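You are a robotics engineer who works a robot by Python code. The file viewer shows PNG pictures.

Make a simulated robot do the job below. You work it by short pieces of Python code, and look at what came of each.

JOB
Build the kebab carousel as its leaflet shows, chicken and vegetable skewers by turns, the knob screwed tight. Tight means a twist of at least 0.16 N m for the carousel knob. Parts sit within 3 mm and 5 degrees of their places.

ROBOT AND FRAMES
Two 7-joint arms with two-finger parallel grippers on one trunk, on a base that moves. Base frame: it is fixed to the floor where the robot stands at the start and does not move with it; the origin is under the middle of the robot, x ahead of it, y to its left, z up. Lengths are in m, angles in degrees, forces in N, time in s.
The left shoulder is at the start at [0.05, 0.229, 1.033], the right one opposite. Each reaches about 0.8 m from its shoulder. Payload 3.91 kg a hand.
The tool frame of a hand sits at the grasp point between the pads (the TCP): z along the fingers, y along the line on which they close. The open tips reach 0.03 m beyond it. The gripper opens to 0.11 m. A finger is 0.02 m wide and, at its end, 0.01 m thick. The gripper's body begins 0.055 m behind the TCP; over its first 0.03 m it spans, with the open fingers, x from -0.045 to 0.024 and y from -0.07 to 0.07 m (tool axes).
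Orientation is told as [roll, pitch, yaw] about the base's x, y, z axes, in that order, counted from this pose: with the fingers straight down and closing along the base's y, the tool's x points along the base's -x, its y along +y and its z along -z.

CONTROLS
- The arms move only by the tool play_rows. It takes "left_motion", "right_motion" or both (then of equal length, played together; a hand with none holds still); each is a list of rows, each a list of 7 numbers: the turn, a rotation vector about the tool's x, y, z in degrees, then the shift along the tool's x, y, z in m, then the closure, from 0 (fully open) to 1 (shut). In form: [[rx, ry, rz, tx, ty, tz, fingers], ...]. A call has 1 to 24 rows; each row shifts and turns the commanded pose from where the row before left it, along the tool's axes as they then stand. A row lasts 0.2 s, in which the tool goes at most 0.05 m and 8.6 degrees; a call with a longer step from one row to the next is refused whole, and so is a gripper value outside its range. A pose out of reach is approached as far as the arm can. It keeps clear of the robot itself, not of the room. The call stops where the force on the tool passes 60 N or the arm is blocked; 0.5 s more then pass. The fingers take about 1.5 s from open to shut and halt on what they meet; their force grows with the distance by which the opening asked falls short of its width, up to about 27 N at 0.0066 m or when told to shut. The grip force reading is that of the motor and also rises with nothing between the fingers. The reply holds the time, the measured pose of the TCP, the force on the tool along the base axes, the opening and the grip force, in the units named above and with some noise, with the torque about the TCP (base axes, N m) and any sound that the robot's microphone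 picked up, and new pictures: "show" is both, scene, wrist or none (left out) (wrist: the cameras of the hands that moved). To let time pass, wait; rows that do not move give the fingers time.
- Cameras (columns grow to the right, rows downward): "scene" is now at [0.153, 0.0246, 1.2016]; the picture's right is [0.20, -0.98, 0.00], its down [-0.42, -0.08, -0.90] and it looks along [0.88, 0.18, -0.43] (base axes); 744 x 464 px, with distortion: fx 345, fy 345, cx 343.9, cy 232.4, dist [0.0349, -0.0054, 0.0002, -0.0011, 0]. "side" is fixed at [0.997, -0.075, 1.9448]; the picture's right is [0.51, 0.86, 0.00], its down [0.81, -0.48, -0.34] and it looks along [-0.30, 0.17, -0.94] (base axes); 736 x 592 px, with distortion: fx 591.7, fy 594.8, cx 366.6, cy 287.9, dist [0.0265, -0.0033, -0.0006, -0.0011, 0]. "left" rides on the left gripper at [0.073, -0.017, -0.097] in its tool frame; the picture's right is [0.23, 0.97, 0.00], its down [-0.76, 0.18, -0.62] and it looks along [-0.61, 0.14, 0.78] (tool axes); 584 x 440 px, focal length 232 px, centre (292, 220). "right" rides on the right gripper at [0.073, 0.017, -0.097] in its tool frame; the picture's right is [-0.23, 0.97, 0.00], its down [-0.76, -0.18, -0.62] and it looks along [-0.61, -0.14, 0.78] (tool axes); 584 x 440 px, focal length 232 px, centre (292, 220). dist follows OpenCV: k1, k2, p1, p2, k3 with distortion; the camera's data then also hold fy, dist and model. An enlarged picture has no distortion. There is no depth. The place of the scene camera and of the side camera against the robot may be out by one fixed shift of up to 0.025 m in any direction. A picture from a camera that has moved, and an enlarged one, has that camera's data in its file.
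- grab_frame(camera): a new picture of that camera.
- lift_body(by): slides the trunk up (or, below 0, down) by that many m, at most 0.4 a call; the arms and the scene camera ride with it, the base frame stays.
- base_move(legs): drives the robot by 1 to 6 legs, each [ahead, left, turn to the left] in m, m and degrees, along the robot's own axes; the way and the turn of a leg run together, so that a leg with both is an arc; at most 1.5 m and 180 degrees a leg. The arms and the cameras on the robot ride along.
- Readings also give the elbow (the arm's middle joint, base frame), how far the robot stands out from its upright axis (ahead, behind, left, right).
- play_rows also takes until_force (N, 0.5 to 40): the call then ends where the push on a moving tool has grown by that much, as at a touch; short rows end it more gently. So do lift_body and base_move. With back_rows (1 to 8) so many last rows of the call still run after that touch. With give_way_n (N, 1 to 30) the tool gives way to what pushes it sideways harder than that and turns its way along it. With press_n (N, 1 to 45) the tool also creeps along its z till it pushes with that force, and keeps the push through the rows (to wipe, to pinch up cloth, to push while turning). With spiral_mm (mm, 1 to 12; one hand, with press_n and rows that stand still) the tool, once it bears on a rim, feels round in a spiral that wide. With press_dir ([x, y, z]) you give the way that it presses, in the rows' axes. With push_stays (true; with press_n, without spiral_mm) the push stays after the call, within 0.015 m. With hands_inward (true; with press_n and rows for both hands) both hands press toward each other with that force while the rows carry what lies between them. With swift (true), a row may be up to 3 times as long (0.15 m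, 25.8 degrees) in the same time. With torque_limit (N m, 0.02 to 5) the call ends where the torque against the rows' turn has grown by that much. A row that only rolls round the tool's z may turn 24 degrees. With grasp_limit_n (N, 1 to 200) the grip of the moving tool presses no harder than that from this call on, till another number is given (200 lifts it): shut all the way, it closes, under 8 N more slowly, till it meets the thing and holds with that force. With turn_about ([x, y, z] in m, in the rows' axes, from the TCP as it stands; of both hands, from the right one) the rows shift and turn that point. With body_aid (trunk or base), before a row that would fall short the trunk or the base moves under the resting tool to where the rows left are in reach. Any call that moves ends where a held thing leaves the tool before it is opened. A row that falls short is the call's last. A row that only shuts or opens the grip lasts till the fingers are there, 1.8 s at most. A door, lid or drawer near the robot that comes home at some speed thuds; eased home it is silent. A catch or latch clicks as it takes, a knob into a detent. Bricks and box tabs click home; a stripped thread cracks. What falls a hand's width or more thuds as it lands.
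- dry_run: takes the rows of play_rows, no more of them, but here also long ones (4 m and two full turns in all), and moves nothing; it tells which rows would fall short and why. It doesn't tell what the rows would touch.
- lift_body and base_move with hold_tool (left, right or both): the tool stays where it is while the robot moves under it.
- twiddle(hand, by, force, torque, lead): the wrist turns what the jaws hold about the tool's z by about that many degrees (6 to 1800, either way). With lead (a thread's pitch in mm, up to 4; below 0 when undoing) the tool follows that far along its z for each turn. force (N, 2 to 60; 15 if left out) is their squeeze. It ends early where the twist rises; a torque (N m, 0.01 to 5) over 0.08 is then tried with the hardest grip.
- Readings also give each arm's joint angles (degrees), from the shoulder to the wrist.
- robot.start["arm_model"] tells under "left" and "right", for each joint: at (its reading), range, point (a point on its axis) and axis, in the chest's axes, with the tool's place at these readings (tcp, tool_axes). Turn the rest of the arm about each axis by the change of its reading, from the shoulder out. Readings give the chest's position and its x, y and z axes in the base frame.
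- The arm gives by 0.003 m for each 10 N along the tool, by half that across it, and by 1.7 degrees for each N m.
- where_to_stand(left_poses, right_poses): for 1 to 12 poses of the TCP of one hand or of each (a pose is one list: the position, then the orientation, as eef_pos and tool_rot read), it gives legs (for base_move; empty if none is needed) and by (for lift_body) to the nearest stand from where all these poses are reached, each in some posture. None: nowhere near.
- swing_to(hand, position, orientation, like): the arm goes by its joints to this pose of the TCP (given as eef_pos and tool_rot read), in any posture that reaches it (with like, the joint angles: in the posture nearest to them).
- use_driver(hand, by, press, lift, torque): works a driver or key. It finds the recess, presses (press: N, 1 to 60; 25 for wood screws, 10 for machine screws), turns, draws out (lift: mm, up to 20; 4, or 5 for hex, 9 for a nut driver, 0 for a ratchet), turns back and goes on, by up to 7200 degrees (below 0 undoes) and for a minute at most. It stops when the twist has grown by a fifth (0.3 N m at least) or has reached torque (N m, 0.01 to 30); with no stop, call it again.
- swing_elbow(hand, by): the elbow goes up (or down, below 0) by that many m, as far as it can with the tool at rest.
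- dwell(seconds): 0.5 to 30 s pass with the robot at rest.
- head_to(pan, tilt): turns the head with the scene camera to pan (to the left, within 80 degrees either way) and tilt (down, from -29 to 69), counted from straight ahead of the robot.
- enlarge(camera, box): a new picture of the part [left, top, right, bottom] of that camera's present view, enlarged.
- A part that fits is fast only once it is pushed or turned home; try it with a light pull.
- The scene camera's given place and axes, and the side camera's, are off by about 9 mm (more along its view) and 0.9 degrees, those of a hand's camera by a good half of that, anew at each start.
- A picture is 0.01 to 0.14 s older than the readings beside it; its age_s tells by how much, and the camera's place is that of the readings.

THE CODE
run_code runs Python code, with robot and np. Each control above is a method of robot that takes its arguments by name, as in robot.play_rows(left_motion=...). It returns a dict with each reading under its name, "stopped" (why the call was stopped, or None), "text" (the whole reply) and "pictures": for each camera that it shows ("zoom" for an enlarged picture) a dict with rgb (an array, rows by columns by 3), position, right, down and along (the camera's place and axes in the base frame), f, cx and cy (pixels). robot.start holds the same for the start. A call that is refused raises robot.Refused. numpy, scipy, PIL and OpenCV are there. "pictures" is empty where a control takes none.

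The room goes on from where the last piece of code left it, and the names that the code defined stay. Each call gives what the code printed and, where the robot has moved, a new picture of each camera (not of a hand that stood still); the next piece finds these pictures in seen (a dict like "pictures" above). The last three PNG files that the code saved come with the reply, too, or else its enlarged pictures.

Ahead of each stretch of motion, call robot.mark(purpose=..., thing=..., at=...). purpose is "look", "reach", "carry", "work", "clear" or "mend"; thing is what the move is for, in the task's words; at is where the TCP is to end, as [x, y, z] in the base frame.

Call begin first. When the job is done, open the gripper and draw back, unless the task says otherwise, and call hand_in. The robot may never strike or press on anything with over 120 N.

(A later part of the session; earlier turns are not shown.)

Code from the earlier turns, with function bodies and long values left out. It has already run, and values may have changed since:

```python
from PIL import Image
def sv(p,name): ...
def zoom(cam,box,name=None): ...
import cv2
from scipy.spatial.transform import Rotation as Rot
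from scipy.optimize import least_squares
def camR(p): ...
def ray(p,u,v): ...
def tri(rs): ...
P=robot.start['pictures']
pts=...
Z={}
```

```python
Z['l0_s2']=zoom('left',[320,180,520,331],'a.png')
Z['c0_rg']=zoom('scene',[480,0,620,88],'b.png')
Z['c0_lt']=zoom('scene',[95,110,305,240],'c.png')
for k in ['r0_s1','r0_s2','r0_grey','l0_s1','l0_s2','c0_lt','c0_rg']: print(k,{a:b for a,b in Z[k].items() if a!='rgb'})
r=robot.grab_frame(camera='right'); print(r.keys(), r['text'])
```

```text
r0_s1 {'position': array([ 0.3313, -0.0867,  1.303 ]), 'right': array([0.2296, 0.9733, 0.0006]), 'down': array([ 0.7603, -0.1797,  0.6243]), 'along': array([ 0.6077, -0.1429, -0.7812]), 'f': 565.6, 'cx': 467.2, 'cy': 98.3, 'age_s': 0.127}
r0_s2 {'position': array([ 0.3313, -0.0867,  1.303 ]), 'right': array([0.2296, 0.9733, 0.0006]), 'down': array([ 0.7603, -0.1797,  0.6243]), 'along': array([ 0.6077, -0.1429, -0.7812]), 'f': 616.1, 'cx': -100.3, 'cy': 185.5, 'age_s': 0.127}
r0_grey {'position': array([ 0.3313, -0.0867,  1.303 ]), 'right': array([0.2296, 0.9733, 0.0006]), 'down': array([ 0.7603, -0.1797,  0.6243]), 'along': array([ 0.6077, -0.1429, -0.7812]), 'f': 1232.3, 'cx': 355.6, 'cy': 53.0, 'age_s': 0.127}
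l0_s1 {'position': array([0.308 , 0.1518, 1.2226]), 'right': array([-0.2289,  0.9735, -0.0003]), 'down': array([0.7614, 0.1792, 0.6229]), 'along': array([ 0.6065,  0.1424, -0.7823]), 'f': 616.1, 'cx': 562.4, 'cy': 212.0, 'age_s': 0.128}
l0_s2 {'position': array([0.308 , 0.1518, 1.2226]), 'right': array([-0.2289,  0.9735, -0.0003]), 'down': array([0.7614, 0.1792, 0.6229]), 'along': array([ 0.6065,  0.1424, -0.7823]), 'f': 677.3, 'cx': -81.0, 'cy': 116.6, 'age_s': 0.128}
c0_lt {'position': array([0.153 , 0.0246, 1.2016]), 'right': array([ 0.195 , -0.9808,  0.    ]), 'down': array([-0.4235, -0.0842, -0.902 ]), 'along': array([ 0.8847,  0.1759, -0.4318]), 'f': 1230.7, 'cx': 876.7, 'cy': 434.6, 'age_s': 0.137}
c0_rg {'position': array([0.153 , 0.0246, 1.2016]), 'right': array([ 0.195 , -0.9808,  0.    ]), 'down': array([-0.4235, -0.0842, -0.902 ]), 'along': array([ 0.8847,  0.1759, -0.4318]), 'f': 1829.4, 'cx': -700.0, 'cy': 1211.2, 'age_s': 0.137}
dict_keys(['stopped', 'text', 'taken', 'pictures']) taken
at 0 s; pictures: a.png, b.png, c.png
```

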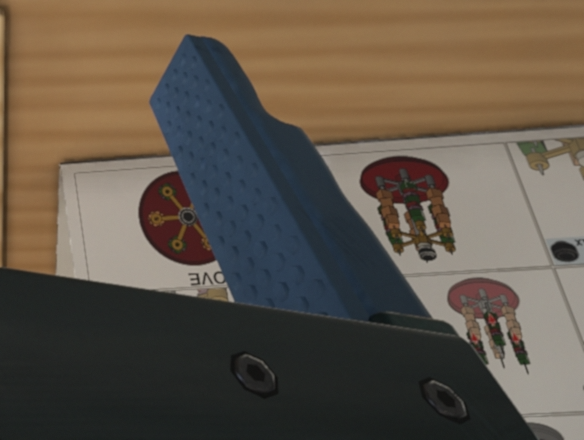

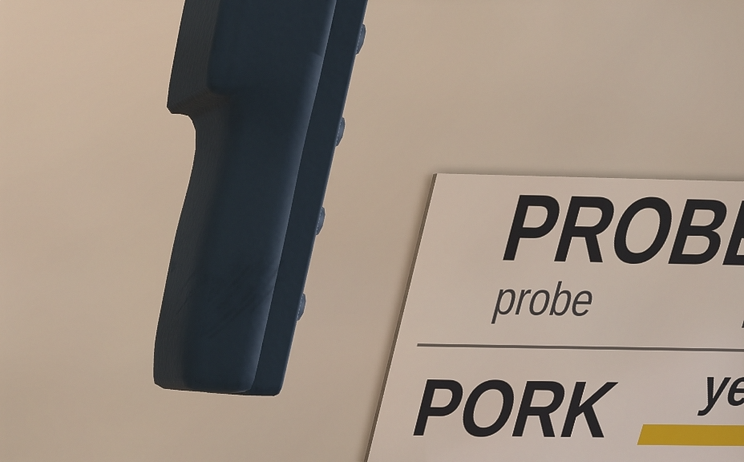

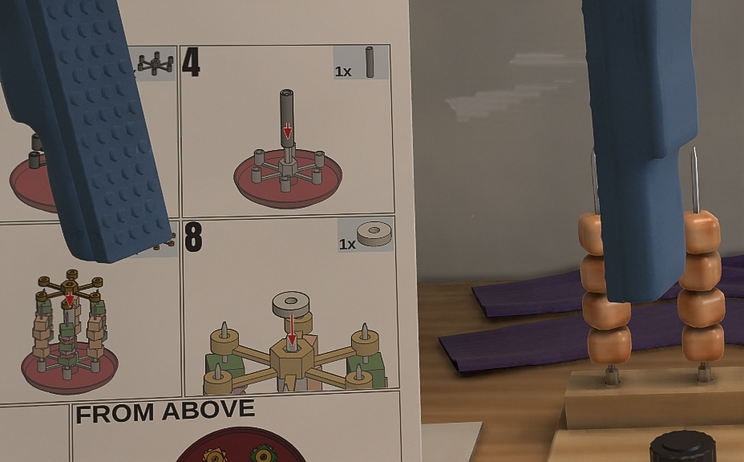

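```python
R0=np.diag([-1.,1,-1])
def rpy2R(r): return Rot.from_euler('xyz',r,degrees=True).as_matrix()@R0
def R2rpy(R): return Rot.from_matrix(R@R0).as_euler('xyz',degrees=True)
def rv(v): return Rot.from_rotvec(v).as_matrix()
ST={'0':robot.start}   # readings per station
CN={'s':'side','c':'scene','l':'left','r':'right'}
PAR={};PRI={}
def addp(n,v,sig=None):
    if n not in PAR:
        PAR[n]=np.array(v,float)
        if sig is not None: PRI[n]=(np.array(v,float),np.array(sig,float)*np.ones(len(v)))
d2=np.pi/180
addp('m_s',[0]*6,[.02]*3+[.8*d2]*3);addp('m_c',[0]*6,[.008]*3+[.8*d2]*3);addp('sh_c',[0]*3,.012)
addp('m_l',[0]*6,[.004]*3+[.45*d2]*3);addp('m_r',[0]*6,[.004]*3+[.45*d2]*3)
for c in 'sclr': addp('f_'+c,[0],0.002)
addp('scr',[.018,.024,.044,-.066],.01);addp('pad',[.009,.0005,.03],[.001,.0005,.0005])
def stn(key): return key[1:].split('_')[0]
def hand(h,s,Q=None):
    Q=Q or PAR
    r=ST[s];n=CN[h];e=Q.get('h_%s%s'%(h,s),np.zeros(6))
    return np.array(r[n+'_eef_pos'])+e[:3],rv(e[3:])@rpy2R(r[n+'_tool_rot']),r[n+'_grip_width']
# nominal hand camera mounts
def nommount(h):
    sg=1 if h=='r' else -1
    pp=P[CN[h]];t,R,_=np.array(ST['0'][CN[h]+'_eef_pos']),rpy2R(ST['0'][CN[h]+'_tool_rot']),0
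    return R.T@(pp['position']-t),R.T@camR(pp)
print(nommount('l'),nommount('r'))
def cam(key,Q=None):
    Q=Q or PAR
    p=Z[key];c=key[0];s=stn(key);R=camR(p);o=np.array(p['position'],float)
    m=Q['m_'+c];o=o+R@m[:3];R=R@rv(m[3:])
    if c=='c':
        o=o+Q['sh_c']
        e=Q.get('h_c'+s,np.zeros(6));o=o+e[:3];R=rv(e[3:])@R
    if c in 'lr':
        e=Q.get('h_%s%s'%(c,s),np.zeros(6));t=np.array(ST[s][CN[c]+'_eef_pos']);D=rv(e[3:])
        o=t+e[:3]+D@(o-t);R=D@R
    return o,R,p['f']*(1+Q['f_'+c][0]),p.get('fy',p['f'])*(1+Q['f_'+c][0]),p['cx'],p['cy'],p.get('dist')
def prj(C,X):
    o,R,f,fy,cx,cy,dist=C;Y=(np.asarray(X,float)-o)@R
    x=Y[...,0]/Y[...,2];y=Y[...,1]/Y[...,2]
    if dist is not None:
        k1,k2,p1,p2,k3=dist;r2=x*x+y*y;g=1+k1*r2+k2*r2**2
        x,y=x*g+2*p1*x*y+p2*(r2+2*x*x),y*g+p1*(r2+2*y*y)+2*p2*x*y
    return np.stack([f*x+cx,fy*y+cy],-1)
def cray(key,u,v):
    o,R,f,fy,cx,cy,dist=cam(key)
    if dist is not None:
        x,y=cv2.undistortPoints(np.array([[[u,v]]],float),np.array([[f,0,cx],[0,fy,cy],[0,0,1.]]),np.array(dist,float))[0,0]
    else: x,y=(u-cx)/f,(v-cy)/fy
    d=R@np.array([x,y,1.]);return o,d/np.linalg.norm(d)
def onz(key,u,v,z):
    o,d=cray(key,u,v);return o+d*(z-o[2])/d[2]
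def gfeat(spec,s,Q):
    h,kind,sx,iy=spec;t,R,w=hand(h,s,Q)
    if kind=='scr': a,b1,b2,c=Q['scr'];L=[sx*a,np.sign(iy)*(b1 if abs(iy)==1 else b2),c]
    else: px,py,pz=Q['pad'];L=[sx*px,iy*(w/2+py),pz]
    return t+R@np.array(L)
OBS=[];CONS=[]
def ob(key,d,sig=1.0):
    s=stn(key)
    if key[0]!='s': addp('h_%s%s'%(key[0],s),[0]*6,[.0003]*3+[.08*d2]*3)
    for n,uv in d.items():
        if isinstance(n,tuple): addp('h_%s%s'%(n[0],s),[0]*6,[.0003]*3+[.08*d2]*3)
        OBS.append((key,n,np.array(uv,float),sig))
def initpts():
    for n in {o[1] for o in OBS if isinstance(o[1],str) and o[1] not in PAR}:
        rs=[cray(o[0],*o[2]) for o in OBS if o[1]==n]
        addp(n,tri(rs)[0])
def solve(verbose=True,thr=2.0):
    initpts()
    names=list(PAR);ix={};k=0
    for n in names: ix[n]=slice(k,k+len(PAR[n]));k+=len(PAR[n])
    x0=np.concatenate([PAR[n] for n in names])
    def res(x,full=False):
        Q={n:x[ix[n]] for n in names};out=[];C={}
        for key,n,uv,sig in OBS:
            if key not in C:C[key]=cam(key,Q)
            X=Q[n] if isinstance(n,str) else (n(Q) if callable(n) else gfeat(n,stn(key),Q))
            out.append((prj(C[key],X)-uv)/sig)
        if full: return out
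        for n,(m,s) in PRI.items(): out.append((Q[n]-m)/s)
        for c in CONS: out.append(np.atleast_1d(c(Q)))
        return np.concatenate(out)
    r=least_squares(res,x0,x_scale=1e-3,loss='soft_l1',f_scale=2.0,max_nfev=40)
    for n in names: PAR[n]=r.x[ix[n]].copy()
    cov=np.linalg.pinv(r.jac.T@r.jac);global SD;SD={n:np.sqrt(np.diag(cov)[ix[n]]) for n in names}
    o=res(r.x,True)
    print('cost',r.cost,'rms',np.sqrt(np.mean(np.concatenate(o)**2)))
    if verbose:
        for (key,n,uv,sig),e in zip(OBS,o):
            if np.linalg.norm(e)>thr: print(key,n,e*sig)
def six(p,l): return {p+str(i):v for i,v in enumerate(l) if v is not None}
ob('c0_brass',{**six('b',[(318,392),(541,336),(560,218),(393,158),(196,199),(141,313.5)]),'bh':(359,239),'knob':(236,47.5)})
ob('s0_brass',{**six('b',[(147,136),(70.5,298.5),(186,444.5),(380.5,422.5),(453,256.5),(335.5,116)]),'bh':(263,267),'knob':(637.5,430)})
ob('l0_brass',{**six('b',[(292.5,118),(127.5,177.5),(132,310),(278,381),(427.5,335.5),(447,207)]),'bh':(282.5,276)})
ob('r0_brass',six('b',[(269,134.5),None,None,None,(416,319),(437,167)]))
ob('c0_grey',{**six('g',[(473.5,290),(676,281),(630,184),(421,108),(247.5,115),(256,200.5)]),'gh':(446,192.5),'wash':(85.5,244.5)})
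ob('s0_grey',{**six('g',[(254,116.5),(93,273.5),(135,486.5),(343.5,536),(504.5,369),(456.5,161.5)]),'gh':(298,320),'wash':(602.5,73.5)})
ob('r0_grey',{**six('g',[(194,141.5),(86.5,190),(102.5,277.5),(213,319.5),(316.5,279),(313.5,190)]),'gh':(204,238),'wash':(408,140.5)})
ob('l0_grey',{**six('g',[(240,140),(59,149.5),(102.5,274),(298,374),None,(441,256.5)]),'gh':(270,266)})
ob('c0_dish',{'dh':(432,305.5),'tube':(103.5,38)});ob('s0_dish',{'dh':(356.5,284)})
ob('s0_veg',{'tube':(99.5,538),'k4':(531,40),'k5':(409.5,175.5)})
ob('s0_ch',{'k2':(455.5,199),'k3':(323.5,345),'k4':(187.5,496)})
ob('c0_tips',{'pt':(622,31.5),'k2':(88,115),'k3':(224.5,114),'k4':(359,112.5),'k5':(491,111.5)});ob('s0_post',{'pt':(354.5,127)})
ob('s0_lg',{('l','scr',-1,-2):(249,360),('l','scr',-1,-1):(310.5,331.5),('l','scr',-1,2):(519,232)})
ob('s0_rg',{('r','scr',-1,-2):(265.5,418.5),('r','scr',-1,-1):(322,393),('r','scr',-1,1):(456.5,329.5),('r','scr',-1,2):(511,304.5)})
ob('c0_lg',{('l','scr',1,2):(133,89),('l','scr',1,1):(204,89),('l','scr',1,-1):(385,89),('l','scr',1,-2):(464.5,89)})
ob('r0_s1',{('r','scr',1,-2):(98,368),('r','scr',1,-1):(254,349.5),('r','pad',1,-1):(278,52),('r','pad',-1,-1):(306,103)},1.5)
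ob('r0_s2',{('r','scr',1,1):(157,399),('r','scr',1,2):(396,370),('r','pad',1,1):(162,37),('r','pad',-1,1):(160,111)},1.5)
ob('l0_s1',{('l','scr',1,-2):(142,347),('l','scr',1,-1):(377.5,380),('l','pad',1,-1):(335,40),('l','pad',-1,-1):(336,113)},1.5)
ob('l0_s2',{('l','scr',1,1):(254.5,375),('l','scr',1,2):(444.5,399.5),('l','pad',1,1):(187,35),('l','pad',-1,1):(150,101)},1.5)
ob('c0_lt',{('l','pad',1,1):(111,262),('l','pad',-1,1):(173,243)},2)
ob('s0_lg',{('l','pad',-1,-1):(239,537)},2);ob('s0_rg',{('r','pad',-1,-1):(330,543)},2);ob('c0_rg',{('r','pad',1,1):(280,396)},3)
CONS.append(lambda Q:np.diff([Q['b%d'%i][2] for i in range(6)])/.0001)
CONS.append(lambda Q:np.diff([Q['g%d'%i][2] for i in range(6)])/.0001)
CONS.append(lambda Q:np.diff([Q['k%d'%i][2] for i in range(2,6)])/.0001)
solve()
for n in sorted(PAR): print(n,PAR[n],SD[n])
```

```text
(array([ 0.0731, -0.0175, -0.0938]), array([[ 0.2272, -0.7607, -0.6081],
       [ 0.9738,  0.1779,  0.1413],
       [ 0.0007, -0.6243,  0.7812]])) (array([ 0.0725,  0.0166, -0.0987]), array([[-0.2279, -0.7595, -0.6093],
       [ 0.9737, -0.1784, -0.1418],
       [-0.001 , -0.6256,  0.7801]]))
cost 28.489242360240965 rms 0.44772521760007633
c0_lt ('l', 'pad', -1, 1) [-1.7397 -5.6028]
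b0 [0.5698 0.1568 0.874 ] [0.0008 0.0006 0.001 ]
b1 [0.6064 0.1068 0.874 ] [0.0008 0.0005 0.001 ]
b2 [0.6679 0.1133 0.8741] [0.0009 0.0006 0.001 ]
b3 [0.6929 0.1701 0.8741] [0.001  0.0007 0.001 ]
b4 [0.6565 0.2202 0.8741] [0.0009 0.0007 0.001 ]
b5 [0.5949 0.2134 0.8741] [0.0008 0.0007 0.001 ]
bh [0.6313 0.1635 0.8822] [0.0009 0.0006 0.001 ]
dh [ 0.8945 -0.1797  0.8831] [0.0014 0.0009 0.0012]
f_c [0.0004] [0.0012]
f_l [0.0004] [0.0014]
f_r [-0.0016] [0.0012]
f_s [-0.0002] [0.0019]
g0 [ 0.6745 -0.2494  0.887 ] [0.001  0.0008 0.001 ]
g1 [ 0.6922 -0.3086  0.8869] [0.0011 0.0009 0.001 ]
g2 [ 0.7526 -0.3227  0.8869] [0.0012 0.001  0.001 ]
g3 [ 0.7951 -0.2775  0.8869] [0.0012 0.0009 0.001 ]
g4 [ 0.7769 -0.2181  0.887 ] [0.0012 0.0008 0.001 ]
g5 [ 0.7165 -0.204   0.887 ] [0.0011 0.0008 0.001 ]
gh [ 0.7344 -0.2633  0.8873] [0.0011 0.0009 0.001 ]
h_c0 [ 0.     -0.     -0.     -0.0001 -0.0001 -0.0001] [0.0003 0.0003 0.0003 0.0014 0.0014 0.0014]
h_l0 [-0.     -0.0001 -0.0004  0.0001 -0.0001 -0.0004] [0.0003 0.0003 0.0004 0.0011 0.0012 0.0012]
h_r0 [ 0.      0.0001  0.0005  0.001  -0.0002  0.0004] [0.0003 0.0003 0.0004 0.0012 0.0013 0.0013]
k2 [0.8247 0.2499 1.0265] [0.001  0.0009 0.001 ]
k3 [0.8407 0.1965 1.0265] [0.001  0.0008 0.001 ]
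k4 [0.8568 0.1429 1.0265] [0.001  0.0008 0.001 ]
k5 [0.8731 0.0893 1.0265] [0.0011 0.0008 0.001 ]
knob [0.7387 0.2357 0.8837] [0.001  0.0008 0.0011]
m_c [ 0.0017  0.0059  0.0025  0.0053  0.0134 -0.0065] [0.0067 0.0076 0.0068 0.0022 0.002  0.0018]
m_l [-0.0011  0.0022 -0.005  -0.0002 -0.007   0.0031] [0.0002 0.0004 0.0006 0.0019 0.0014 0.0013]
m_r [-0.0047 -0.0056 -0.0027  0.0087 -0.004  -0.0034] [0.0002 0.0004 0.0006 0.002  0.0015 0.0014]
m_s [-0.0073 -0.0026  0.0087 -0.0023 -0.0014  0.0011] [0.0018 0.0022 0.0024 0.0023 0.0018 0.0015]
pad [0.0094 0.0009 0.03  ] [0.0001 0.0002 0.0005]
pt [0.7645 0.0348 1.0791] [0.0009 0.0006 0.0009]
scr [ 0.0233  0.0252  0.0459 -0.0639] [0.0003 0.0001 0.0001 0.0006]
sh_c [ 0.0004 -0.0039 -0.0165] [0.0068 0.0068 0.0077]
tube [ 0.9125 -0.0406  0.9791] [0.0012 0.0008 0.0011]
wash [ 0.7105 -0.1569  0.8694] [0.0011 0.0007 0.0011]
at 0 s; pictures: none, as the robot has not moved
```

```python
def onvert(key,u,v,xy):
    o,d=cray(key,u,v);t=np.dot(np.array(xy[:2])-o[:2],d[:2])/np.dot(d[:2],d[:2]);return o+t*d
def ang(v): return np.degrees(np.arctan2(v[1],v[0]))
pt=PAR['pt']
HD=ang(PAR['k2']-PAR['k5'])-90;print('heading',HD)
U=np.array([np.cos(HD*d2),np.sin(HD*d2),0]);V=np.array([-U[1],U[0],0]);EZ=np.array([0,0,1.])
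def uvz(X): X=np.array(X);return np.array([(X-pt)@U,(X-pt)@V,X[2]])
for n in ['bh','gh','dh','tube','wash','knob','k2','k3','k4','k5']: print(n,uvz(PAR[n]))
for p in 'bg':
    c=np.mean([PAR[p+str(i)] for i in range(6)],0);print(p,c,[round(ang(PAR[p+str(i)]-c)%60,2) for i in range(6)],[round(np.linalg.norm(PAR[p+str(i)]-c),4) for i in range(6)])
# post base corners
for a,b in [((344,319),(383,272))]:
    X,e=tri([cray('s0_post',*a),cray('c0_base',*b)]);print('corner',X,e)
zb=X[2]
cs=[onz('s0_post',*a,zb) for a in [(344,319),(361,333),(383,326),(388,305)]]
for c in cs: print(c-pt,ang(c-pt),np.linalg.norm((c-pt)[:2]))
print([ang(cs[i+1]-cs[i]) for i in range(3)])
cs=[onz('c0_base',*a,zb) for a in [(343,271),(367,277),(383,272)]]
for c in cs: print(c-pt,ang(c-pt),np.linalg.norm((c-pt)[:2]))
print('base r',[np.linalg.norm((onz('s0_post',*a,zb-.002)-pt)[:2]) for a in [(143,315),(590,315),(366,99)]])
print('post z',[onvert('c0_tips',*a,pt)[2] for a in [(622,31.5),(619,76),(637,84)]])
print('post w', onvert('c0_tips',598,84,pt)-onvert('c0_tips',638,84,pt), onvert('c0_tips',611,50,pt)-onvert('c0_tips',633,50,pt))
k=PAR['k4'];print('skewer z',[onvert('c0_tips',*a,k)-k*[1,1,0] for a in [(359,112.5),(359,124),(358,201),(355,402),(354,415),(354,431)]])
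k=PAR['k3'];print('skewer z',[onvert('c0_tips',*a,k)-k*[1,1,0] for a in [(224.5,114),(226,204),(229,406),(230,418),(230,434)]])
print('rod w',np.linalg.norm(onvert('c0_tips',220.5,160,k)-onvert('c0_tips',230.5,160,k)),'stem',np.linalg.norm(onvert('c0_tips',221,426,k)-onvert('c0_tips',239,426,k)))
t=PAR['tube'];print('tube bottom',onvert('c0_dish',70,311,t),'od',np.linalg.norm(onz('s0_veg',62.5,538,t[2])-onz('s0_veg',136.5,538,t[2])),'id',np.linalg.norm(onz('s0_veg',75,538,t[2])-onz('s0_veg',124,538,t[2])))
d=PAR['dh'];print('dish hub od',np.linalg.norm(onz('s0_dish',312,284,d[2])-onz('s0_dish',401,284,d[2])),'id',np.linalg.norm(onz('s0_dish',335.5,284,d[2])-onz('s0_dish',377.5,284,d[2])),'floor',onvert('c0_dish',423,351,d),'R',np.linalg.norm(onz('s0_dish',93,295,d[2]-.005)-onz('s0_dish',625,290,d[2]-.005))/2,'rimz',onvert('c0_dish',182,297,d),onvert('c0_dish',697,368,d))
w=PAR['wash'];print('washer od',np.linalg.norm(onz('s0_grey',556,75,w[2])-onz('s0_grey',649,72,w[2])),'id',np.linalg.norm(onz('s0_grey',587.5,74,w[2])-onz('s0_grey',617.5,73,w[2])),'bot',onvert('c0_grey',81,268,w))
g=PAR['gh'];cs=[onz('s0_grey',*a,g[2]) for a in [(313,263),(354,303),(339,360),(283,377),(242,336),(257,279)]];print('grey hub',[(round(ang(c-g)%60,1),round(np.linalg.norm(c-g),4)) for c in cs])
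cs=[onz('s0_grey',*a,g[2]) for a in [(305,295),(323,313),(316,338),(291,346),(273,328),(280,302)]];print('grey hole',[(round(ang(c-g)%60,1),round(np.linalg.norm(c-g),4)) for c in cs])
g=PAR['g4'];print('cup od,chamfer,id',[np.linalg.norm(onz('s0_grey',a,369,g[2])-onz('s0_grey',b,369,g[2])) for a,b in [(476,533),(485,524),(490,520)]])
g=PAR['bh'];cs=[onz('s0_brass',*a,g[2]) for a in [(258,220),(304,239),(310,287),(268,315),(221,296),(216,248)]];print('brass hub',[(round(ang(c-g)%60,1),round(np.linalg.norm(c-g),4)) for c in cs])
g=PAR['b2'];print('ring od,id',[np.linalg.norm(onz('s0_brass',a,444.5,g[2])-onz('s0_brass',b,444.5,g[2])) for a,b in [(153,219),(174,198)]])
g=PAR['knob'];print('knob od',np.linalg.norm(onz('s0_brass',578,433,g[2])-onz('s0_brass',694,433,g[2])),[onvert('c0_brass',*a,g)[2] for a in [(236,55),(237,92),(238,108)]])
print('shelf',uvz(tri([cray('c0_lg',0,0),cray('c0_lg',1,1)])[0]))
Z['s0_full']=P['side'];Z['c0_full']=P['scene']
for kk,(a,b) in pts.items(): print(kk,uvz(tri([cray('c0_full',*a),cray('s0_full',*b)])[0]))
print('leaflet',[uvz(tri([cray('c0_full',*a),cray('s0_full',*b)])[0]) for a,b in [((212,105),(547,208)),((217,272),(448,224))]])
Z['c0_shelf']=zoom('scene',[330,10,480,105],'a.png')
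Z['s0_robot']=zoom('side',[60,0,420,290],'b.png')
p=Z['s0_post']['rgb'];Image.fromarray(np.asarray(p)[100:350,300:430]).resize((520,1000),Image.LANCZOS).point(lambda v:255*(v/255)**.6).save('c.png')
```

```text
heading 16.767001946455338
bh [-0.0903  0.1616  0.8822]
gh [-0.1148 -0.2767  0.8873]
dh [ 0.0626 -0.2429  0.8831]
tube [ 0.12   -0.1149  0.9791]
wash [-0.1069 -0.168   0.8694]
knob [0.0333 0.1998 0.8837]
k2 [0.1198 0.1886 1.0265]
k3 [0.1196 0.1328 1.0265]
k4 [0.1196 0.0768 1.0265]
k5 [0.1198 0.0209 1.0265]
b [0.6314 0.1634 0.8741] [np.float64(6.19), np.float64(6.19), np.float64(6.09), np.float64(6.22), np.float64(6.12), np.float64(6.15)] [np.float64(0.062), np.float64(0.0619), np.float64(0.062), np.float64(0.0619), np.float64(0.062), np.float64(0.0619)]
g [ 0.7346 -0.2634  0.887 ] [np.float64(46.94), np.float64(46.81), np.float64(46.88), np.float64(46.9), np.float64(46.99), np.float64(47.0)] [np.float64(0.0617), np.float64(0.0621), np.float64(0.062), np.float64(0.0621), np.float64(0.062), np.float64(0.0621)]
corner [0.7628 0.0281 0.8793] [np.float64(2.7483016564046722e-05), np.float64(2.7483016564072994e-05)]
[-0.0016 -0.0067 -0.1999] -103.80000216499255 0.006861130227694708
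[ 0.0047 -0.0044 -0.1999] -43.15237261610222 0.00644416224537324
[ 0.0062  0.0024 -0.1999] 21.126213144870636 0.006665502104676533
[ 0.0014  0.007  -0.1999] 78.71151445422831 0.007119161427824558
[np.float64(19.590690071551123), np.float64(77.44752445262088), np.float64(136.49196677187157)]
[-0.0036  0.0061 -0.1999] 120.92770211834707 0.007066515830946714
[-0.0064 -0.0018 -0.1999] -163.89289366336894 0.006626796796059604
[-0.0016 -0.0067 -0.1999] -103.74275118669398 0.006916106928194972
base r [np.float64(0.0675415980991666), np.float64(0.06791939144743397), np.float64(0.06796880142453977)]
post z [np.float64(1.0791024732926617), np.float64(1.0639275735054161), np.float64(1.0614545664890236)]
post w [-0.0004  0.0138 -0.0006] [-0.0002  0.0075 -0.0003]
skewer z [array([-0.    ,  0.    ,  1.0265]), array([ 0.    , -0.0001,  1.0217]), array([ 0.    , -0.0002,  0.9889]), array([ 0.    , -0.0003,  0.8968]), array([-0.    ,  0.0001,  0.8905]), array([ 0.    , -0.    ,  0.8826])]
skewer z [array([-0.    ,  0.0001,  1.0265]), array([-0.    ,  0.0002,  0.9885]), array([-0.0001,  0.0004,  0.8965]), array([-0.    ,  0.0001,  0.8908]), array([-0.    ,  0.0002,  0.883 ])]
rod w 0.00418315283352506 stem 0.008072917705055725
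tube bottom [ 0.9125 -0.0411  0.8601] od 0.022163914171008662 id 0.014676105326282994
dish hub od 0.03190532934855308 id 0.015056447550042951 floor [ 0.8944 -0.1801  0.8631] R 0.09568033600509789 rimz [ 0.9076 -0.0853  0.8727] [ 0.8586 -0.268   0.8808]
washer od 0.027811873827479554 id 0.008971250414743745 bot [ 0.7104 -0.1573  0.8608]
grey hub [(np.float64(19.3), np.float64(0.0165)), (np.float64(16.7), np.float64(0.0166)), (np.float64(18.8), np.float64(0.0171)), (np.float64(20.0), np.float64(0.0161)), (np.float64(15.3), np.float64(0.0161)), (np.float64(17.0), np.float64(0.0174))]
grey hole [(np.float64(17.9), np.float64(0.0073)), (np.float64(15.8), np.float64(0.0074)), (np.float64(18.9), np.float64(0.0076)), (np.float64(20.1), np.float64(0.0073)), (np.float64(16.8), np.float64(0.0072)), (np.float64(16.3), np.float64(0.0076))]
cup od,chamfer,id [np.float64(0.016332539728856867), np.float64(0.011174895602922483), np.float64(0.008596069565719419)]
brass hub [(np.float64(34.1), np.float64(0.0165)), (np.float64(35.8), np.float64(0.0165)), (np.float64(35.3), np.float64(0.0165)), (np.float64(35.0), np.float64(0.0164)), (np.float64(35.8), np.float64(0.0165)), (np.float64(35.1), np.float64(0.0163))]
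ring od,id [np.float64(0.020833263256225386), np.float64(0.007575732091358836)]
knob od 0.03630851607985932 [np.float64(0.8809102898284848), np.float64(0.8672930250263342), np.float64(0.8613193699442379)]
shelf [-0.5896  0.1612  1.1787]
posttop [0.001  0.0004 1.0781]
brass [-0.0912  0.1623  0.8823]
grey [-0.1151 -0.2761  0.8867]
washer [-0.107  -0.168   0.8702]
dishhub [ 0.0619 -0.2431  0.8815]
tubetop [ 0.1195 -0.1145  0.9791]
knob [0.032  0.2003 0.8818]
shelf [ 0.1651 -0.1534  1.247 ]
board_fl [-0.1875  0.2794  0.8603]
board_fr [-0.189  -0.3599  0.8572]
tablecorner [-0.2092 -0.4572  0.8443]
sk3 [0.1174 0.1312 1.027 ]
sk4 [0.1173 0.078  1.0272]
leaflet [array([0.0958, 0.3277, 1.1166]), array([-0.0566,  0.3228,  0.8589])]
at 0 s; pictures: a.png, b.png, c.png
```

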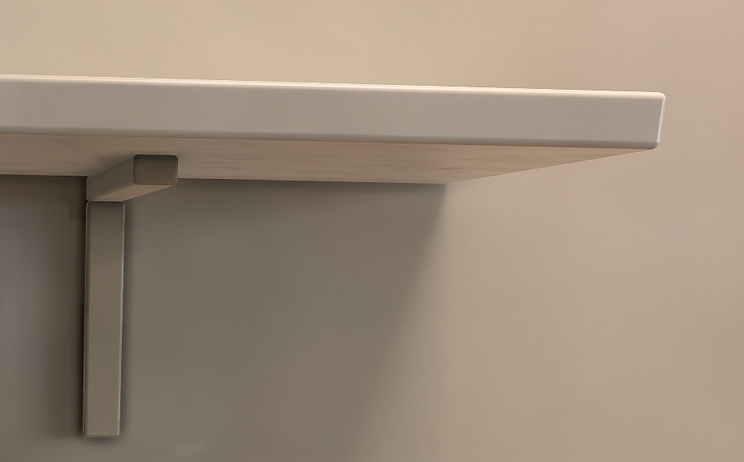

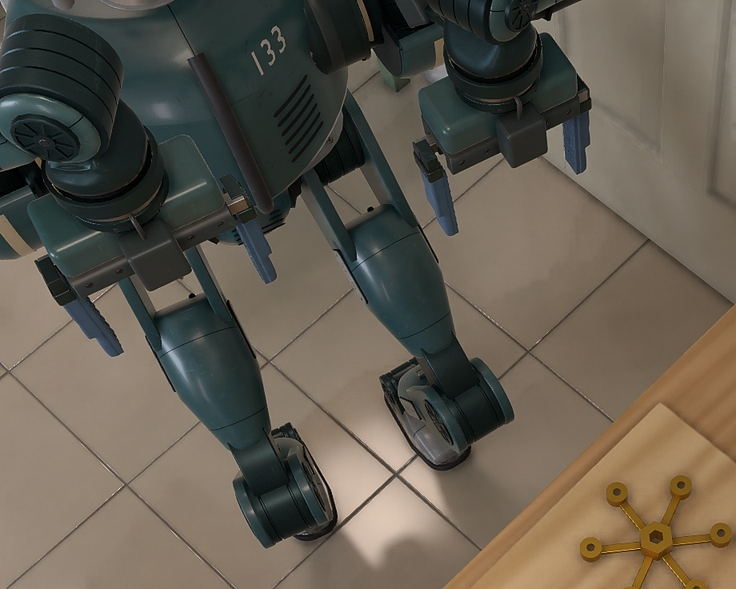

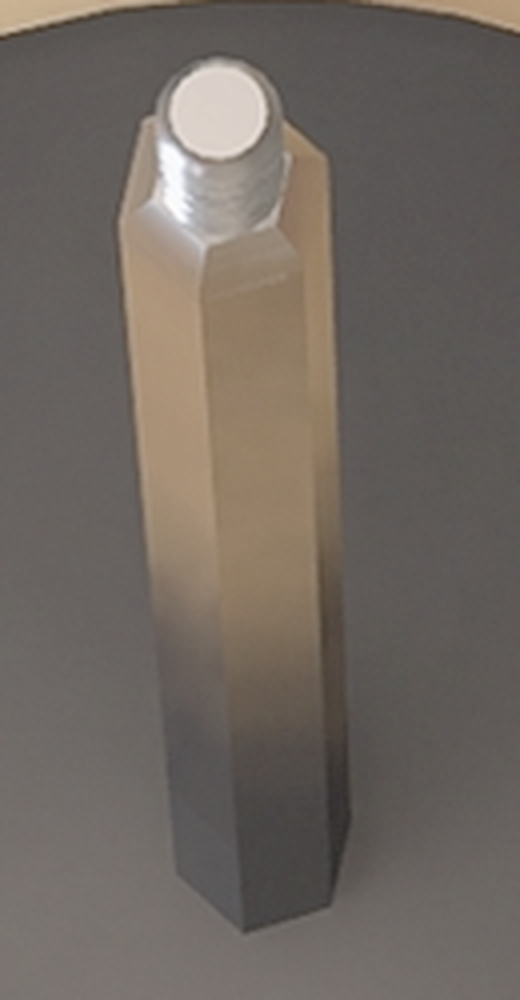

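```python
AM=robot.start['arm_model']
def fk(h,q):
    m=AM[CN[h]];R=np.eye(3);t=np.zeros(3);pts_=[];ax=[]
    for i in range(7):
        p=np.array(m['point'][i]);a=np.array(m['axis'][i]);a=a/np.linalg.norm(a)
        pts_.append(R@p+t);ax.append(R@a)
        Ri=cv2.Rodrigues(a*(q[i]-m['at'][i])*d2)[0]
        t=R@(p-Ri@p)+t;R=R@Ri
    return R@np.array(m['tcp'])+t,R@np.array(m['tool_axes']).T,np.array(pts_),np.array(ax)
LIM=np.array(AM['left']['range']);MID=LIM.mean(1);HALF=(LIM[:,1]-LIM[:,0])/2
def ik(h,p,R,q0,it=120):
    q=np.array(q0,float)
    for k in range(it):
        t,Rc,ps,ax=fk(h,q)
        e=np.r_[p-t,0.3*cv2.Rodrigues(R@Rc.T)[0].ravel()]
        J=np.r_[np.cross(ax,t-ps).T,0.3*ax.T]
        Ji=J.T@np.linalg.inv(J@J.T+2e-4*np.eye(6))
        g=-((q-MID)/HALF)**5*0.25*(k<it-10)
        dq=Ji@e+(np.eye(7)-Ji@J)@g
        dq*=min(1,0.3/np.abs(dq).max()) if np.abs(dq).max()>0 else 1
        q=np.clip(q+dq/d2,LIM[:,0],LIM[:,1])
    return q,np.linalg.norm(e)
def W(u,v,z): return np.array([pt[0],pt[1],0])+u*U+v*V+z*EZ
def ORI(psi,th,top=True):
    a=(HD+psi)*d2;hdir=np.array([np.cos(a),np.sin(a),0])
    z=hdir*np.sin(th*d2)-EZ*np.cos(th*d2);x=hdir*np.cos(th*d2)+EZ*np.sin(th*d2)
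    if not top:x=-x
    return np.array([x,np.cross(z,x),z]).T
print(fk('r',[0,0,0,90,0,0,0])[:2],fk('l',[0,0,0,90,0,0,0])[:2])
print('toe',onz('s0_robot',440,468,0.01),onz('s0_robot',310,540,0.01))
for z in [.3,.35,.4,.45]: print('knee',onz('s0_robot',470,400,z),onz('s0_robot',275,495,z))
def chest(u,v,z,yaw=0): return W(u,v,z),rv(EZ*(HD+yaw)*d2)
def test(c,T,top=True):
    for n,h,g,psi,th in T:
        R=ORI(psi,th,top);p=W(*g)-R[:,2]*.023
        best=None
        for q0 in ([40,40,-30,80,0,30,0],[40,40,-30,80,-60,60,-100],[40,40,-30,80,60,-60,100],[40,40,-30,80,-60,60,60]):
            q,e=ik(h,c[1].T@(p-c[0]),c[1].T@R,q0,60);sc=e*100+np.max(np.abs(q-MID)/HALF)
            if best is None or sc<best[0]:best=(sc,q,e)
        print('  ',n,h,psi,th,np.round(best[1]),round(best[2],4),round(best[0],2))
T=[('dish','r',(.063,-.243,.875),20,50),('dishtop','r',(0,0,1.11),45,50),('dishlow','r',(0,0,.893),45,50),('grey','r',(-.115,-.277,.878),0,50),('greytop','r',(0,0,1.11),60,50),('greylow','r',(0,0,.92),60,50),
('tube','r',(.12,-.115,.965),30,50),('tubetop','r',(0,0,1.2),45,50),('k4','r',(.12,.077,1.01),60,30),('k6','r',(.12,-.035,1.01),45,30),('wash','r',(-.107,-.168,.866),30,5),('washtop','r',(0,0,1.09),45,5),
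('k1','l',(.12,.244,1.01),-10,30),('k3','l',(.12,.133,1.01),-20,30),('brass','l',(-.09,.162,.875),-10,30),('brasstop','l',(0,0,1.1),-60,30),('knob','l',(.033,.2,.875),-20,0),('knobtop','l',(0,0,1.1),-20,0)]
for c in [(-.48,-.02,1.18),(-.48,-.02,1.26)]:
    print(c);test(chest(*c),T)
```

```text
(array([ 0.56  , -0.229 , -0.3301]), array([[ 0.    ,  0.0001,  1.    ],
       [-0.0001,  1.    , -0.0001],
       [-1.    , -0.0001,  0.    ]])) (array([ 0.56  ,  0.2289, -0.3301]), array([[-0.0001,  0.0001,  1.    ],
       [-0.0001,  1.    , -0.0001],
       [-1.    , -0.0001, -0.0001]]))
toe [0.0331 0.1048 0.01  ] [ 0.0405 -0.1496  0.01  ]
knee [0.099  0.1691 0.3   ] [ 0.0921 -0.1525  0.3   ]
knee [0.1262 0.1615 0.35  ] [ 0.1195 -0.1502  0.35  ]
knee [0.1534 0.154  0.4   ] [ 0.1469 -0.148   0.4   ]
knee [0.1805 0.1464 0.45  ] [ 0.1742 -0.1457  0.45  ]
(-0.48, -0.02, 1.18)
   dish r 20 50 [ 12.  -9.  16. 110.  17. -79. 145.] 0.0 0.84
   dishtop r 45 50 [  98.   35.  -86.  118. -115.   57.   48.] 0.0 0.7
   dishlow r 45 50 [  7. -13. -17. 112.  13. -79. 152.] 0.0 0.88
   grey r 0 50 [-23. -17.  15. 144.  10. -70. 156.] 0.0012 1.12
   greytop r 60 50 [ 92.  38. -80. 113. -99.  52.  20.] 0.0 0.61
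   greylow r 60 50 [  59.   36.  -76.  110. -126.   44.   14.] 0.0 0.77
   tube r 30 50 [  73.   42.  -82.  101. -133.   47.   41.] 0.0 0.81
   tubetop r 45 50 [110.  33. -82. 112. -99.  61.  42.] 0.0 0.6
   k4 r 60 30 [ 90.   4. -88.  60. -88.  62.  -5.] 0.0 0.68
   k6 r 45 30 [ 89.  23. -86.  79. -98.  64.  13.] 0.0 0.6
   wash r 30 5 [  77.   47.  -96.  122. -110.   78.   47.] 0.0 0.69
   washtop r 45 5 [112.  10. -98.  80. -70.  86.  23.] 0.0 0.74
   k1 l -10 30 [  90.   52.  -87.   93. -106.   67.   34.] 0.0 0.65
   k3 l -20 30 [  92.   40.  -90.   92. -105.   66.   36.] 0.0 0.64
   brass l -10 30 [  58.   60.  -85.  136. -146.   75.   71.] 0.0 0.89
   brasstop l -60 30 [101.  34. -84. 104. -84.  70.  12.] 0.0 0.61
   knob l -20 0 [ 82.  41. -95.  86. -95.  79.  26.] 0.0 0.69
   knobtop l -20 0 [ 115.   13. -101.   79.  -65.   90.   43.] 0.0 0.78
(-0.48, -0.02, 1.26)
   dish r 20 50 [  7.  -8.  16. 100.  22. -64. 139.] 0.0 0.82
   dishtop r 45 50 [  82.   35.  -84.  119. -130.   57.   48.] 0.0 0.79
   dishlow r 45 50 [  2. -11. -15. 103.  16. -65. 146.] 0.0 0.86
   grey r 0 50 [ 20.  69. -77. 131. -20. -62. -85.] 0.0 0.82
   greytop r 60 50 [  79.   38.  -80.  114. -112.   48.   20.] 0.0 0.68
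   greylow r 60 50 [  44.   32.  -70.  101. -131.   40.    4.] 0.0 0.8
   tube r 30 50 [ 22. -12.   2.  95.  13. -73. 149.] 0.0 0.87
   tubetop r 45 50 [  99.   35.  -85.  118. -113.   58.   47.] 0.0 0.69
   k4 r 60 30 [ 82.   4. -89.  58. -94.  56.  -6.] 0.0 0.69
   k6 r 45 30 [  82.   22.  -90.   78. -103.   56.   14.] 0.0 0.63
   wash r 30 5 [  64.   44.  -96.  114. -121.   73.   45.] 0.0 0.74
   washtop r 45 5 [102.  11. -98.  84. -80.  81.  26.] 0.0 0.7
   k1 l -10 30 [  80.   52.  -87.   92. -114.   59.   36.] 0.0 0.69
   k3 l -20 30 [  82.   40.  -91.   91. -114.   59.   37.] 0.0 0.69
   brass l -10 30 [-12. -17.   3. 127.  -6. -84. 158.] 0.0 0.93
   brasstop l -60 30 [ 90.  35. -86. 107. -95.  65.  13.] 0.0 0.58
   knob l -20 0 [  72.   38.  -94.   80. -102.   73.   24.] 0.0 0.64
   knobtop l -20 0 [ 105.   15. -101.   84.  -75.   85.   47.] 0.0 0.74
at 0 s; pictures: none, as the robot has not moved
```

```python
def boxpts(x0,x1,y0,y1,z0,z1,st=.006):
    g=[np.linspace(a,b,max(2,int(abs(b-a)/st)+2)) for a,b in ((x0,x1),(y0,y1),(z0,z1))]
    G=np.stack(np.meshgrid(*g,indexing='ij'),-1);m=np.zeros(G.shape[:3],bool)
    m[[0,-1]]=1;m[:,[0,-1]]=1;m[:,:,[0,-1]]=1;return G[m]
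def cylpts(r,z0,z1):
    a=np.linspace(0,2*np.pi,30);return np.array([[r*np.cos(t),r*np.sin(t),z] for t in a for z in np.linspace(z0,z1,8)])
def gpts(h,w):
    L=[]
    for s in (1,-1):
        L+=[boxpts(-.01,.01,s*w/2,s*(w/2+.011),.007,.03),boxpts(-.01,.01,s*w/2,s*(w/2+.016),-.04,.007),boxpts(-.013,.013,s*w/2,s*(w/2+.018),-.07,-.04)]
    cy=.017 if h=='r' else -.017
    L+=[boxpts(-.024,.024,-.058,.058,-.077,-.055),boxpts(-.031,.031,-.062,.062,-.12,-.077),boxpts(-.047,-.024,-.019,.019,-.105,-.058),cylpts(.043,-.15,-.12),cylpts(.06,-.24,-.15),boxpts(.03,.093,cy-.022,cy+.022,-.12,-.08)]
    return np.concatenate(L)
def dcyl(X,u,v,r,z0,z1):
    a=np.hypot(X[:,0]-u,X[:,1]-v)-r;b=np.maximum(z0-X[:,2],X[:,2]-z1)
    return (np.hypot(np.maximum(a,0),np.maximum(b,0))+np.minimum(np.maximum(a,b),0)).min()
def dbox(X,lo,hi):
    q=np.maximum(np.array(lo)-X,X-np.array(hi));return (np.linalg.norm(np.maximum(q,0),axis=1)+np.minimum(q.max(1),0)).min()
CUP={n:(.062*np.cos(a*d2),.062*np.sin(a*d2)) for n,a in zip('ABCDEF',range(30,360,60))}
RACK={i:(.1197,.1328+(3-i)*.0559) for i in range(1,7)}
def toT(X): X=np.atleast_2d(X);D=X-pt;return np.c_[D@U,D@V,X[:,2]]
def clear(X,rack=(),cups='',extra={}):
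    X=toT(X);o={'shelf':dbox(X,(.163,-.155,1.222),(.5,1,1.25)),'post':dcyl(X,0,0,.007,.86,1.08),'board':X[:,2].min()-.862}
    o['leaf']=min(dbox(X,(-.057+.153*s,.32,.86),(.2,.8,.86+.257*(s+.1))) for s in np.arange(0,1,.1))
    for i in rack:o['k%d'%i]=min(dcyl(X,*RACK[i],.002,.86,1.027),dcyl(X,*RACK[i],.02,.896,.99))
    for c in cups:o[c]=min(dcyl(X,*CUP[c],.002,.9,1.068),dcyl(X,*CUP[c],.02,.935,1.03))
    for n,a in extra.items():o[n]=dcyl(X,*a)
    k=min(o,key=o.get);return round(float(o[k]),4),k
def hclear(h,p,R,w,**k): return clear(gpts(h,w)@R.T+p,**k)
for h,i,rack,cups in [('r',6,(),'BDFAC'),('l',5,(6,),'BDFC'),('l',4,(5,6),'BDF'),('l',1,(2,3,4,5,6),'')]:
    print(h,i)
    for th in (15,20,25,30,40):
        row=[]
        for psi in (0,15,30,45,60,70):
            ps=psi if h=='r' else -psi
            R=ORI(ps,th);p=W(*RACK[i],1.007)-R[:,2]*.02
            row.append(min(hclear(h,p+EZ*dz,R,.025,rack=rack,cups=cups) for dz in (0,.035,.07)))
        print(th,row)
T=[('dish','r',(.063,-.243,.875),30,50),('dishlow','r',(0,0,.893),45,50),('grey','r',(-.115,-.277,.878),60,50),('greylow','r',(0,0,.92),60,50),
('tubetop','r',(0,0,1.2),45,40),('k6','r',(.12,-.035,1.08),60,30),('wash','r',(-.107,-.168,.866),45,5),
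('k1','l',(.12,.244,1.01),-30,30),('k5','l',(.12,.021,1.08),-45,30),('F','l',(.054,-.031,1.08),-45,30),('D','l',(-.054,-.031,1.08),-45,30),('brass','l',(-.09,.162,.875),-40,20),('brasstop','l',(0,0,1.1),-60,20),('knobtop','l',(0,0,1.1),-20,0)]
for c in [(-.5,-.04,1.15),(-.53,-.04,1.15),(-.5,-.04,1.033)]:
    print(c);test(chest(*c),T)
```

```text
r 6
15 [(-0.0103, 'shelf'), (-0.0137, 'shelf'), (-0.0137, 'shelf'), (-0.0137, 'shelf'), (-0.0137, 'shelf'), (-0.0117, 'shelf')]
20 [(-0.0021, 'shelf'), (-0.0076, 'shelf'), (-0.0121, 'shelf'), (-0.013, 'shelf'), (-0.0112, 'shelf'), (-0.0076, 'shelf')]
25 [(-0.0005, 'F'), (-0.0004, 'shelf'), (-0.0042, 'shelf'), (-0.0056, 'shelf'), (-0.0056, 'shelf'), (-0.0044, 'shelf')]
30 [(-0.0003, 'F'), (-0.0001, 'F'), (0.0002, 'F'), (0.0002, 'shelf'), (-0.0015, 'shelf'), (-0.0009, 'shelf')]
40 [(-0.0, 'F'), (0.0002, 'post'), (-0.0002, 'F'), (0.0016, 'F'), (0.0082, 'F'), (0.0068, 'shelf')]
l 5
15 [(-0.0103, 'shelf'), (-0.0137, 'shelf'), (-0.0137, 'shelf'), (-0.0137, 'shelf'), (-0.0137, 'shelf'), (-0.0117, 'shelf')]
20 [(-0.0021, 'shelf'), (-0.0076, 'shelf'), (-0.0121, 'shelf'), (-0.013, 'shelf'), (-0.0112, 'shelf'), (-0.0076, 'shelf')]
25 [(0.0077, 'shelf'), (-0.0004, 'shelf'), (-0.0042, 'shelf'), (-0.0056, 'shelf'), (-0.0056, 'shelf'), (-0.0044, 'shelf')]
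30 [(0.0015, 'F'), (0.0074, 'F'), (0.003, 'shelf'), (0.0002, 'shelf'), (-0.0015, 'shelf'), (-0.0009, 'shelf')]
40 [(-0.0031, 'post'), (0.002, 'post'), (0.0087, 'B'), (0.0138, 'shelf'), (0.0089, 'shelf'), (0.0068, 'shelf')]
l 4
15 [(-0.0103, 'shelf'), (-0.0137, 'shelf'), (-0.0137, 'shelf'), (-0.0137, 'shelf'), (-0.0137, 'shelf'), (-0.0117, 'shelf')]
20 [(-0.0021, 'shelf'), (-0.0076, 'shelf'), (-0.0121, 'shelf'), (-0.013, 'shelf'), (-0.0112, 'shelf'), (-0.0076, 'shelf')]
25 [(0.0077, 'shelf'), (-0.0004, 'shelf'), (-0.0042, 'shelf'), (-0.0056, 'shelf'), (-0.0056, 'shelf'), (-0.0044, 'shelf')]
30 [(0.013, 'k5'), (0.0094, 'shelf'), (0.003, 'shelf'), (0.0002, 'shelf'), (-0.0015, 'shelf'), (-0.0009, 'shelf')]
40 [(0.0048, 'B'), (0.014, 'B'), (0.0094, 'B'), (0.0138, 'shelf'), (0.0089, 'shelf'), (0.0068, 'shelf')]
l 1
15 [(-0.0103, 'shelf'), (-0.0137, 'shelf'), (-0.0137, 'shelf'), (-0.0137, 'shelf'), (-0.0137, 'shelf'), (-0.0117, 'shelf')]
20 [(-0.0021, 'shelf'), (-0.0076, 'shelf'), (-0.0121, 'shelf'), (-0.0151, 'leaf'), (-0.0143, 'leaf'), (-0.0109, 'leaf')]
25 [(0.0077, 'shelf'), (-0.0024, 'leaf'), (-0.0114, 'leaf'), (-0.0206, 'leaf'), (-0.0206, 'leaf'), (-0.0184, 'leaf')]
30 [(0.013, 'k2'), (-0.0023, 'leaf'), (-0.0158, 'leaf'), (-0.0255, 'leaf'), (-0.0275, 'leaf'), (-0.0242, 'leaf')]
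40 [(0.0128, 'k2'), (-0.0025, 'leaf'), (-0.017, 'leaf'), (-0.0293, 'leaf'), (-0.0392, 'leaf'), (-0.0392, 'leaf')]
(-0.5, -0.04, 1.15)
   dish r 30 50 [  40.   54.  -52.  106. -130.   44.   17.] 0.0 0.79
   dishlow r 45 50 [  61.   29.  -79.  109. -145.   53.   41.] 0.0 0.89
   grey r 60 50 [-10.  82. -14. 124. -76.  32. -46.] 0.0 0.71
   greylow r 60 50 [  68.   33.  -81.  106. -121.   43.   16.] 0.0 0.74
   tubetop r 45 40 [116.  23. -83.  94. -85.  70.  31.] 0.0 0.61
   k6 r 60 30 [100.  14. -85.  60. -78.  72. -14.] 0.0 0.62
   wash r 45 5 [  83.   43.  -96.  118. -102.   78.   32.] 0.0 0.68
   k1 l -30 30 [ 90.  52. -82.  80. -91.  68.  -2.] 0.0 0.59
   k5 l -45 30 [101.  25. -87.  72. -84.  71.   3.] 0.0 0.61
   F l -45 30 [104.  25. -88.  88. -88.  70.  20.] 0.0 0.61
   D l -45 30 [107.  32. -87. 113. -90.  71.  39.] 0.0 0.62
   brass l -40 20 [  66.   64.  -79.  126. -112.   69.   22.] 0.0 0.74
   brasstop l -60 20 [110.  28. -90.  91. -74.  79.   4.] 0.0 0.69
   knobtop l -20 0 [ 118.   13. -102.   73.  -63.   93.   37.] 0.0 0.81
(-0.53, -0.04, 1.15)
   dish r 30 50 [  57.   54.  -71.   99. -126.   36.   21.] 0.0 0.77
   dishlow r 45 50 [  64.   28.  -81.  102. -141.   48.   38.] 0.0 0.86
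   grey r 60 50 [  3.  74. -20. 118. -81.  41. -43.] 0.0 0.64
   greylow r 60 50 [  71.   31.  -83.   99. -114.   40.   11.] 0.0 0.7
   tubetop r 45 40 [115.  21. -84.  87. -84.  69.  26.] 0.0 0.6
   k6 r 60 30 [100.   9. -85.  47. -77.  73. -22.] 0.0 0.64
   wash r 45 5 [  84.   41.  -96.  111. -100.   78.   27.] 0.0 0.68
   k1 l -30 30 [ 91.  46. -83.  71. -89.  68.  -6.] 0.0 0.59
   k5 l -45 30 [100.  20. -86.  61. -83.  71.  -3.] 0.0 0.62
   F l -45 30 [103.  22. -88.  80. -87.  70.  14.] 0.0 0.61
   D l -45 30 [106.  31. -88. 107. -90.  71.  34.] 0.0 0.61
   brass l -40 20 [  69.   61.  -81.  119. -109.   68.   19.] 0.0 0.67
   brasstop l -60 20 [109.  25. -90.  83. -73.  80.  -2.] 0.0 0.69
   knobtop l -20 0 [ 116.   10. -102.   63.  -64.   95.   32.] 0.0 0.82
(-0.5, -0.04, 1.033)
   dish r 30 50 [  74.   62.  -74.  112. -115.   47.   25.] 0.0 0.7
   dishlow r 45 50 [  87.   31.  -87.  113. -127.   55.   48.] 0.0 0.78
   grey r 60 50 [-12.  74.  17. 130. -77.  58. -29.] 0.0 0.8
   greylow r 60 50 [  87.   33.  -82.  108. -105.   48.   19.] 0.0 0.64
   tubetop r 45 40 [127.  16. -81.  73. -73.  79.  21.] 0.0 0.69
   k6 r 60 30 [113.   7. -86.  42. -69.  83. -20.] 0.0 0.72
   wash r 45 5 [104.  43. -97. 119. -83.  83.  30.] 0.0 0.72
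   k1 l -30 30 [106.  48. -85.  72. -83.  79.  -4.] 0.0 0.69
   k5 l -45 30 [114.  19. -87.  58. -74.  81.  -3.] 0.0 0.7
   F l -45 30 [117.  20. -87.  75. -75.  78.  13.] 0.0 0.68
   D l -45 30 [121.  29. -84. 100. -74.  79.  32.] 0.0 0.68
   brass l -40 20 [ 90.  65. -81. 127. -92.  79.  22.] 0.0 0.76
   brasstop l -60 20 [124.  22. -91.  75. -61.  89.  -3.] 0.0 0.77
   knobtop l -20 0 [ 129.    6. -105.   54.  -53.  105.   28.] 0.0 0.91
at 0 s; pictures: none, as the robot has not moved
```

```python
LOG=[]
def rec(r,quiet=False):
    global LAST
    LAST=r;LOG.append({k:v for k,v in r.items() if k!='pictures'})
    if not quiet: print(r['text'])
    return r
tgt=W(-.495,-.04,0)[:2];th=HD*d2
Vm=np.array([[np.sin(th),-(1-np.cos(th))],[1-np.cos(th),np.sin(th)]])/th
al=np.linalg.solve(Vm,tgt);print(tgt,al)
Rd=ORI(45,50);pd=PAR['dh']-EZ*.008-Rd[:,2]*.022
robot.mark(purpose='reach',thing='carousel drip tray',at=[float(x) for x in pd])
r=rec(robot.base_move(legs=[[float(al[0]),float(al[1]),float(HD)]]))
ST['1']=r;Z['c1_full']=r['pictures']['scene']
Z['c1_a']=zoom('scene',[330,110,520,228]);Z['c1_b']=zoom('scene',[130,290,330,415]);Z['c1_c']=zoom('scene',[480,190,720,340])
robot.mark(purpose='look',thing='kebab carousel parts',at=[float(x) for x in r['right_eef_pos']])
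r=rec(robot.head_to(pan=0,tilt=33));ST['2']=r
```

```text
[ 0.302  -0.1463] [ 0.2785 -0.1895]
t: 2.5
left_eef_pos: [0.6163, 0.1303, 1.1274]
left_tool_rot: [0.0, -0.1, 16.8]
left_force: [-0.2, -0.7, 0.3]
left_ft_torque: [0.03, 0.0, 0.0]
left_grip_width: 0.1103
left_finger_force: 0.1
left_joint angles: [124.7, 38.6, -81.8, 95.3, -57.5, 115.2, -113.7]
left_elbow: [0.4309, 0.3217, 1.1811]
right_eef_pos: [0.7178, -0.1243, 1.2054]
right_tool_rot: [0.0, -0.1, 16.7]
right_force: [-0.6, 0.3, 0.4]
right_ft_torque: [0.02, 0.0, -0.02]
right_grip_width: 0.11
right_finger_force: 0.1
right_joint angles: [138.9, 20.4, -95.4, 70.3, -48.7, 115.2, -122.7]
right_elbow: [0.6281, -0.3768, 1.2529]
trunk travel left (down, up): [-0.253, 0.25]
robot x, y, heading: [0.3018, -0.1384, 16.3]
stands out: [0.451, 0.295, 0.472, 0.384]
chest position: [0.3008, -0.1427, 1.0327]
chest axes: [[0.9579, 0.2871, -0.0002], [-0.2871, 0.9579, 0.0001], [0.0002, -0.0001, 1.0]]
head pan, tilt: [11.2, 25.6]
t: 3.6
left_eef_pos: [0.6165, 0.1303, 1.1275]
left_tool_rot: [0.0, -0.1, 16.8]
left_force: [-0.2, 0.7, 0.8]
left_ft_torque: [0.0, 0.0, 0.01]
left_grip_width: 0.1103
left_finger_force: 0.0
left_joint angles: [124.7, 38.6, -81.8, 95.3, -57.5, 115.2, -113.7]
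left_elbow: [0.4349, 0.3235, 1.1817]
right_eef_pos: [0.7182, -0.1245, 1.2055]
right_tool_rot: [0.0, -0.1, 16.7]
right_force: [-0.3, -0.3, -0.2]
right_ft_torque: [-0.04, 0.03, 0.0]
right_grip_width: 0.11
right_finger_force: 0.0
right_joint angles: [138.9, 20.4, -95.4, 70.3, -48.7, 115.2, -122.7]
right_elbow: [0.6294, -0.3742, 1.2557]
trunk travel left (down, up): [-0.253, 0.25]
robot x, y, heading: [0.3023, -0.1386, 16.3]
stands out: [0.451, 0.295, 0.472, 0.384]
chest position: [0.3012, -0.1428, 1.0327]
chest axes: [[0.9578, 0.2873, 0.0], [-0.2873, 0.9578, 0.0], [0.0, 0.0, 1.0]]
head pan, tilt: [0.1, 33.0]
at 4 s; pictures: scene, right, left, side, 042_zoom.png, 043_zoom.png, 044_zoom.png
```

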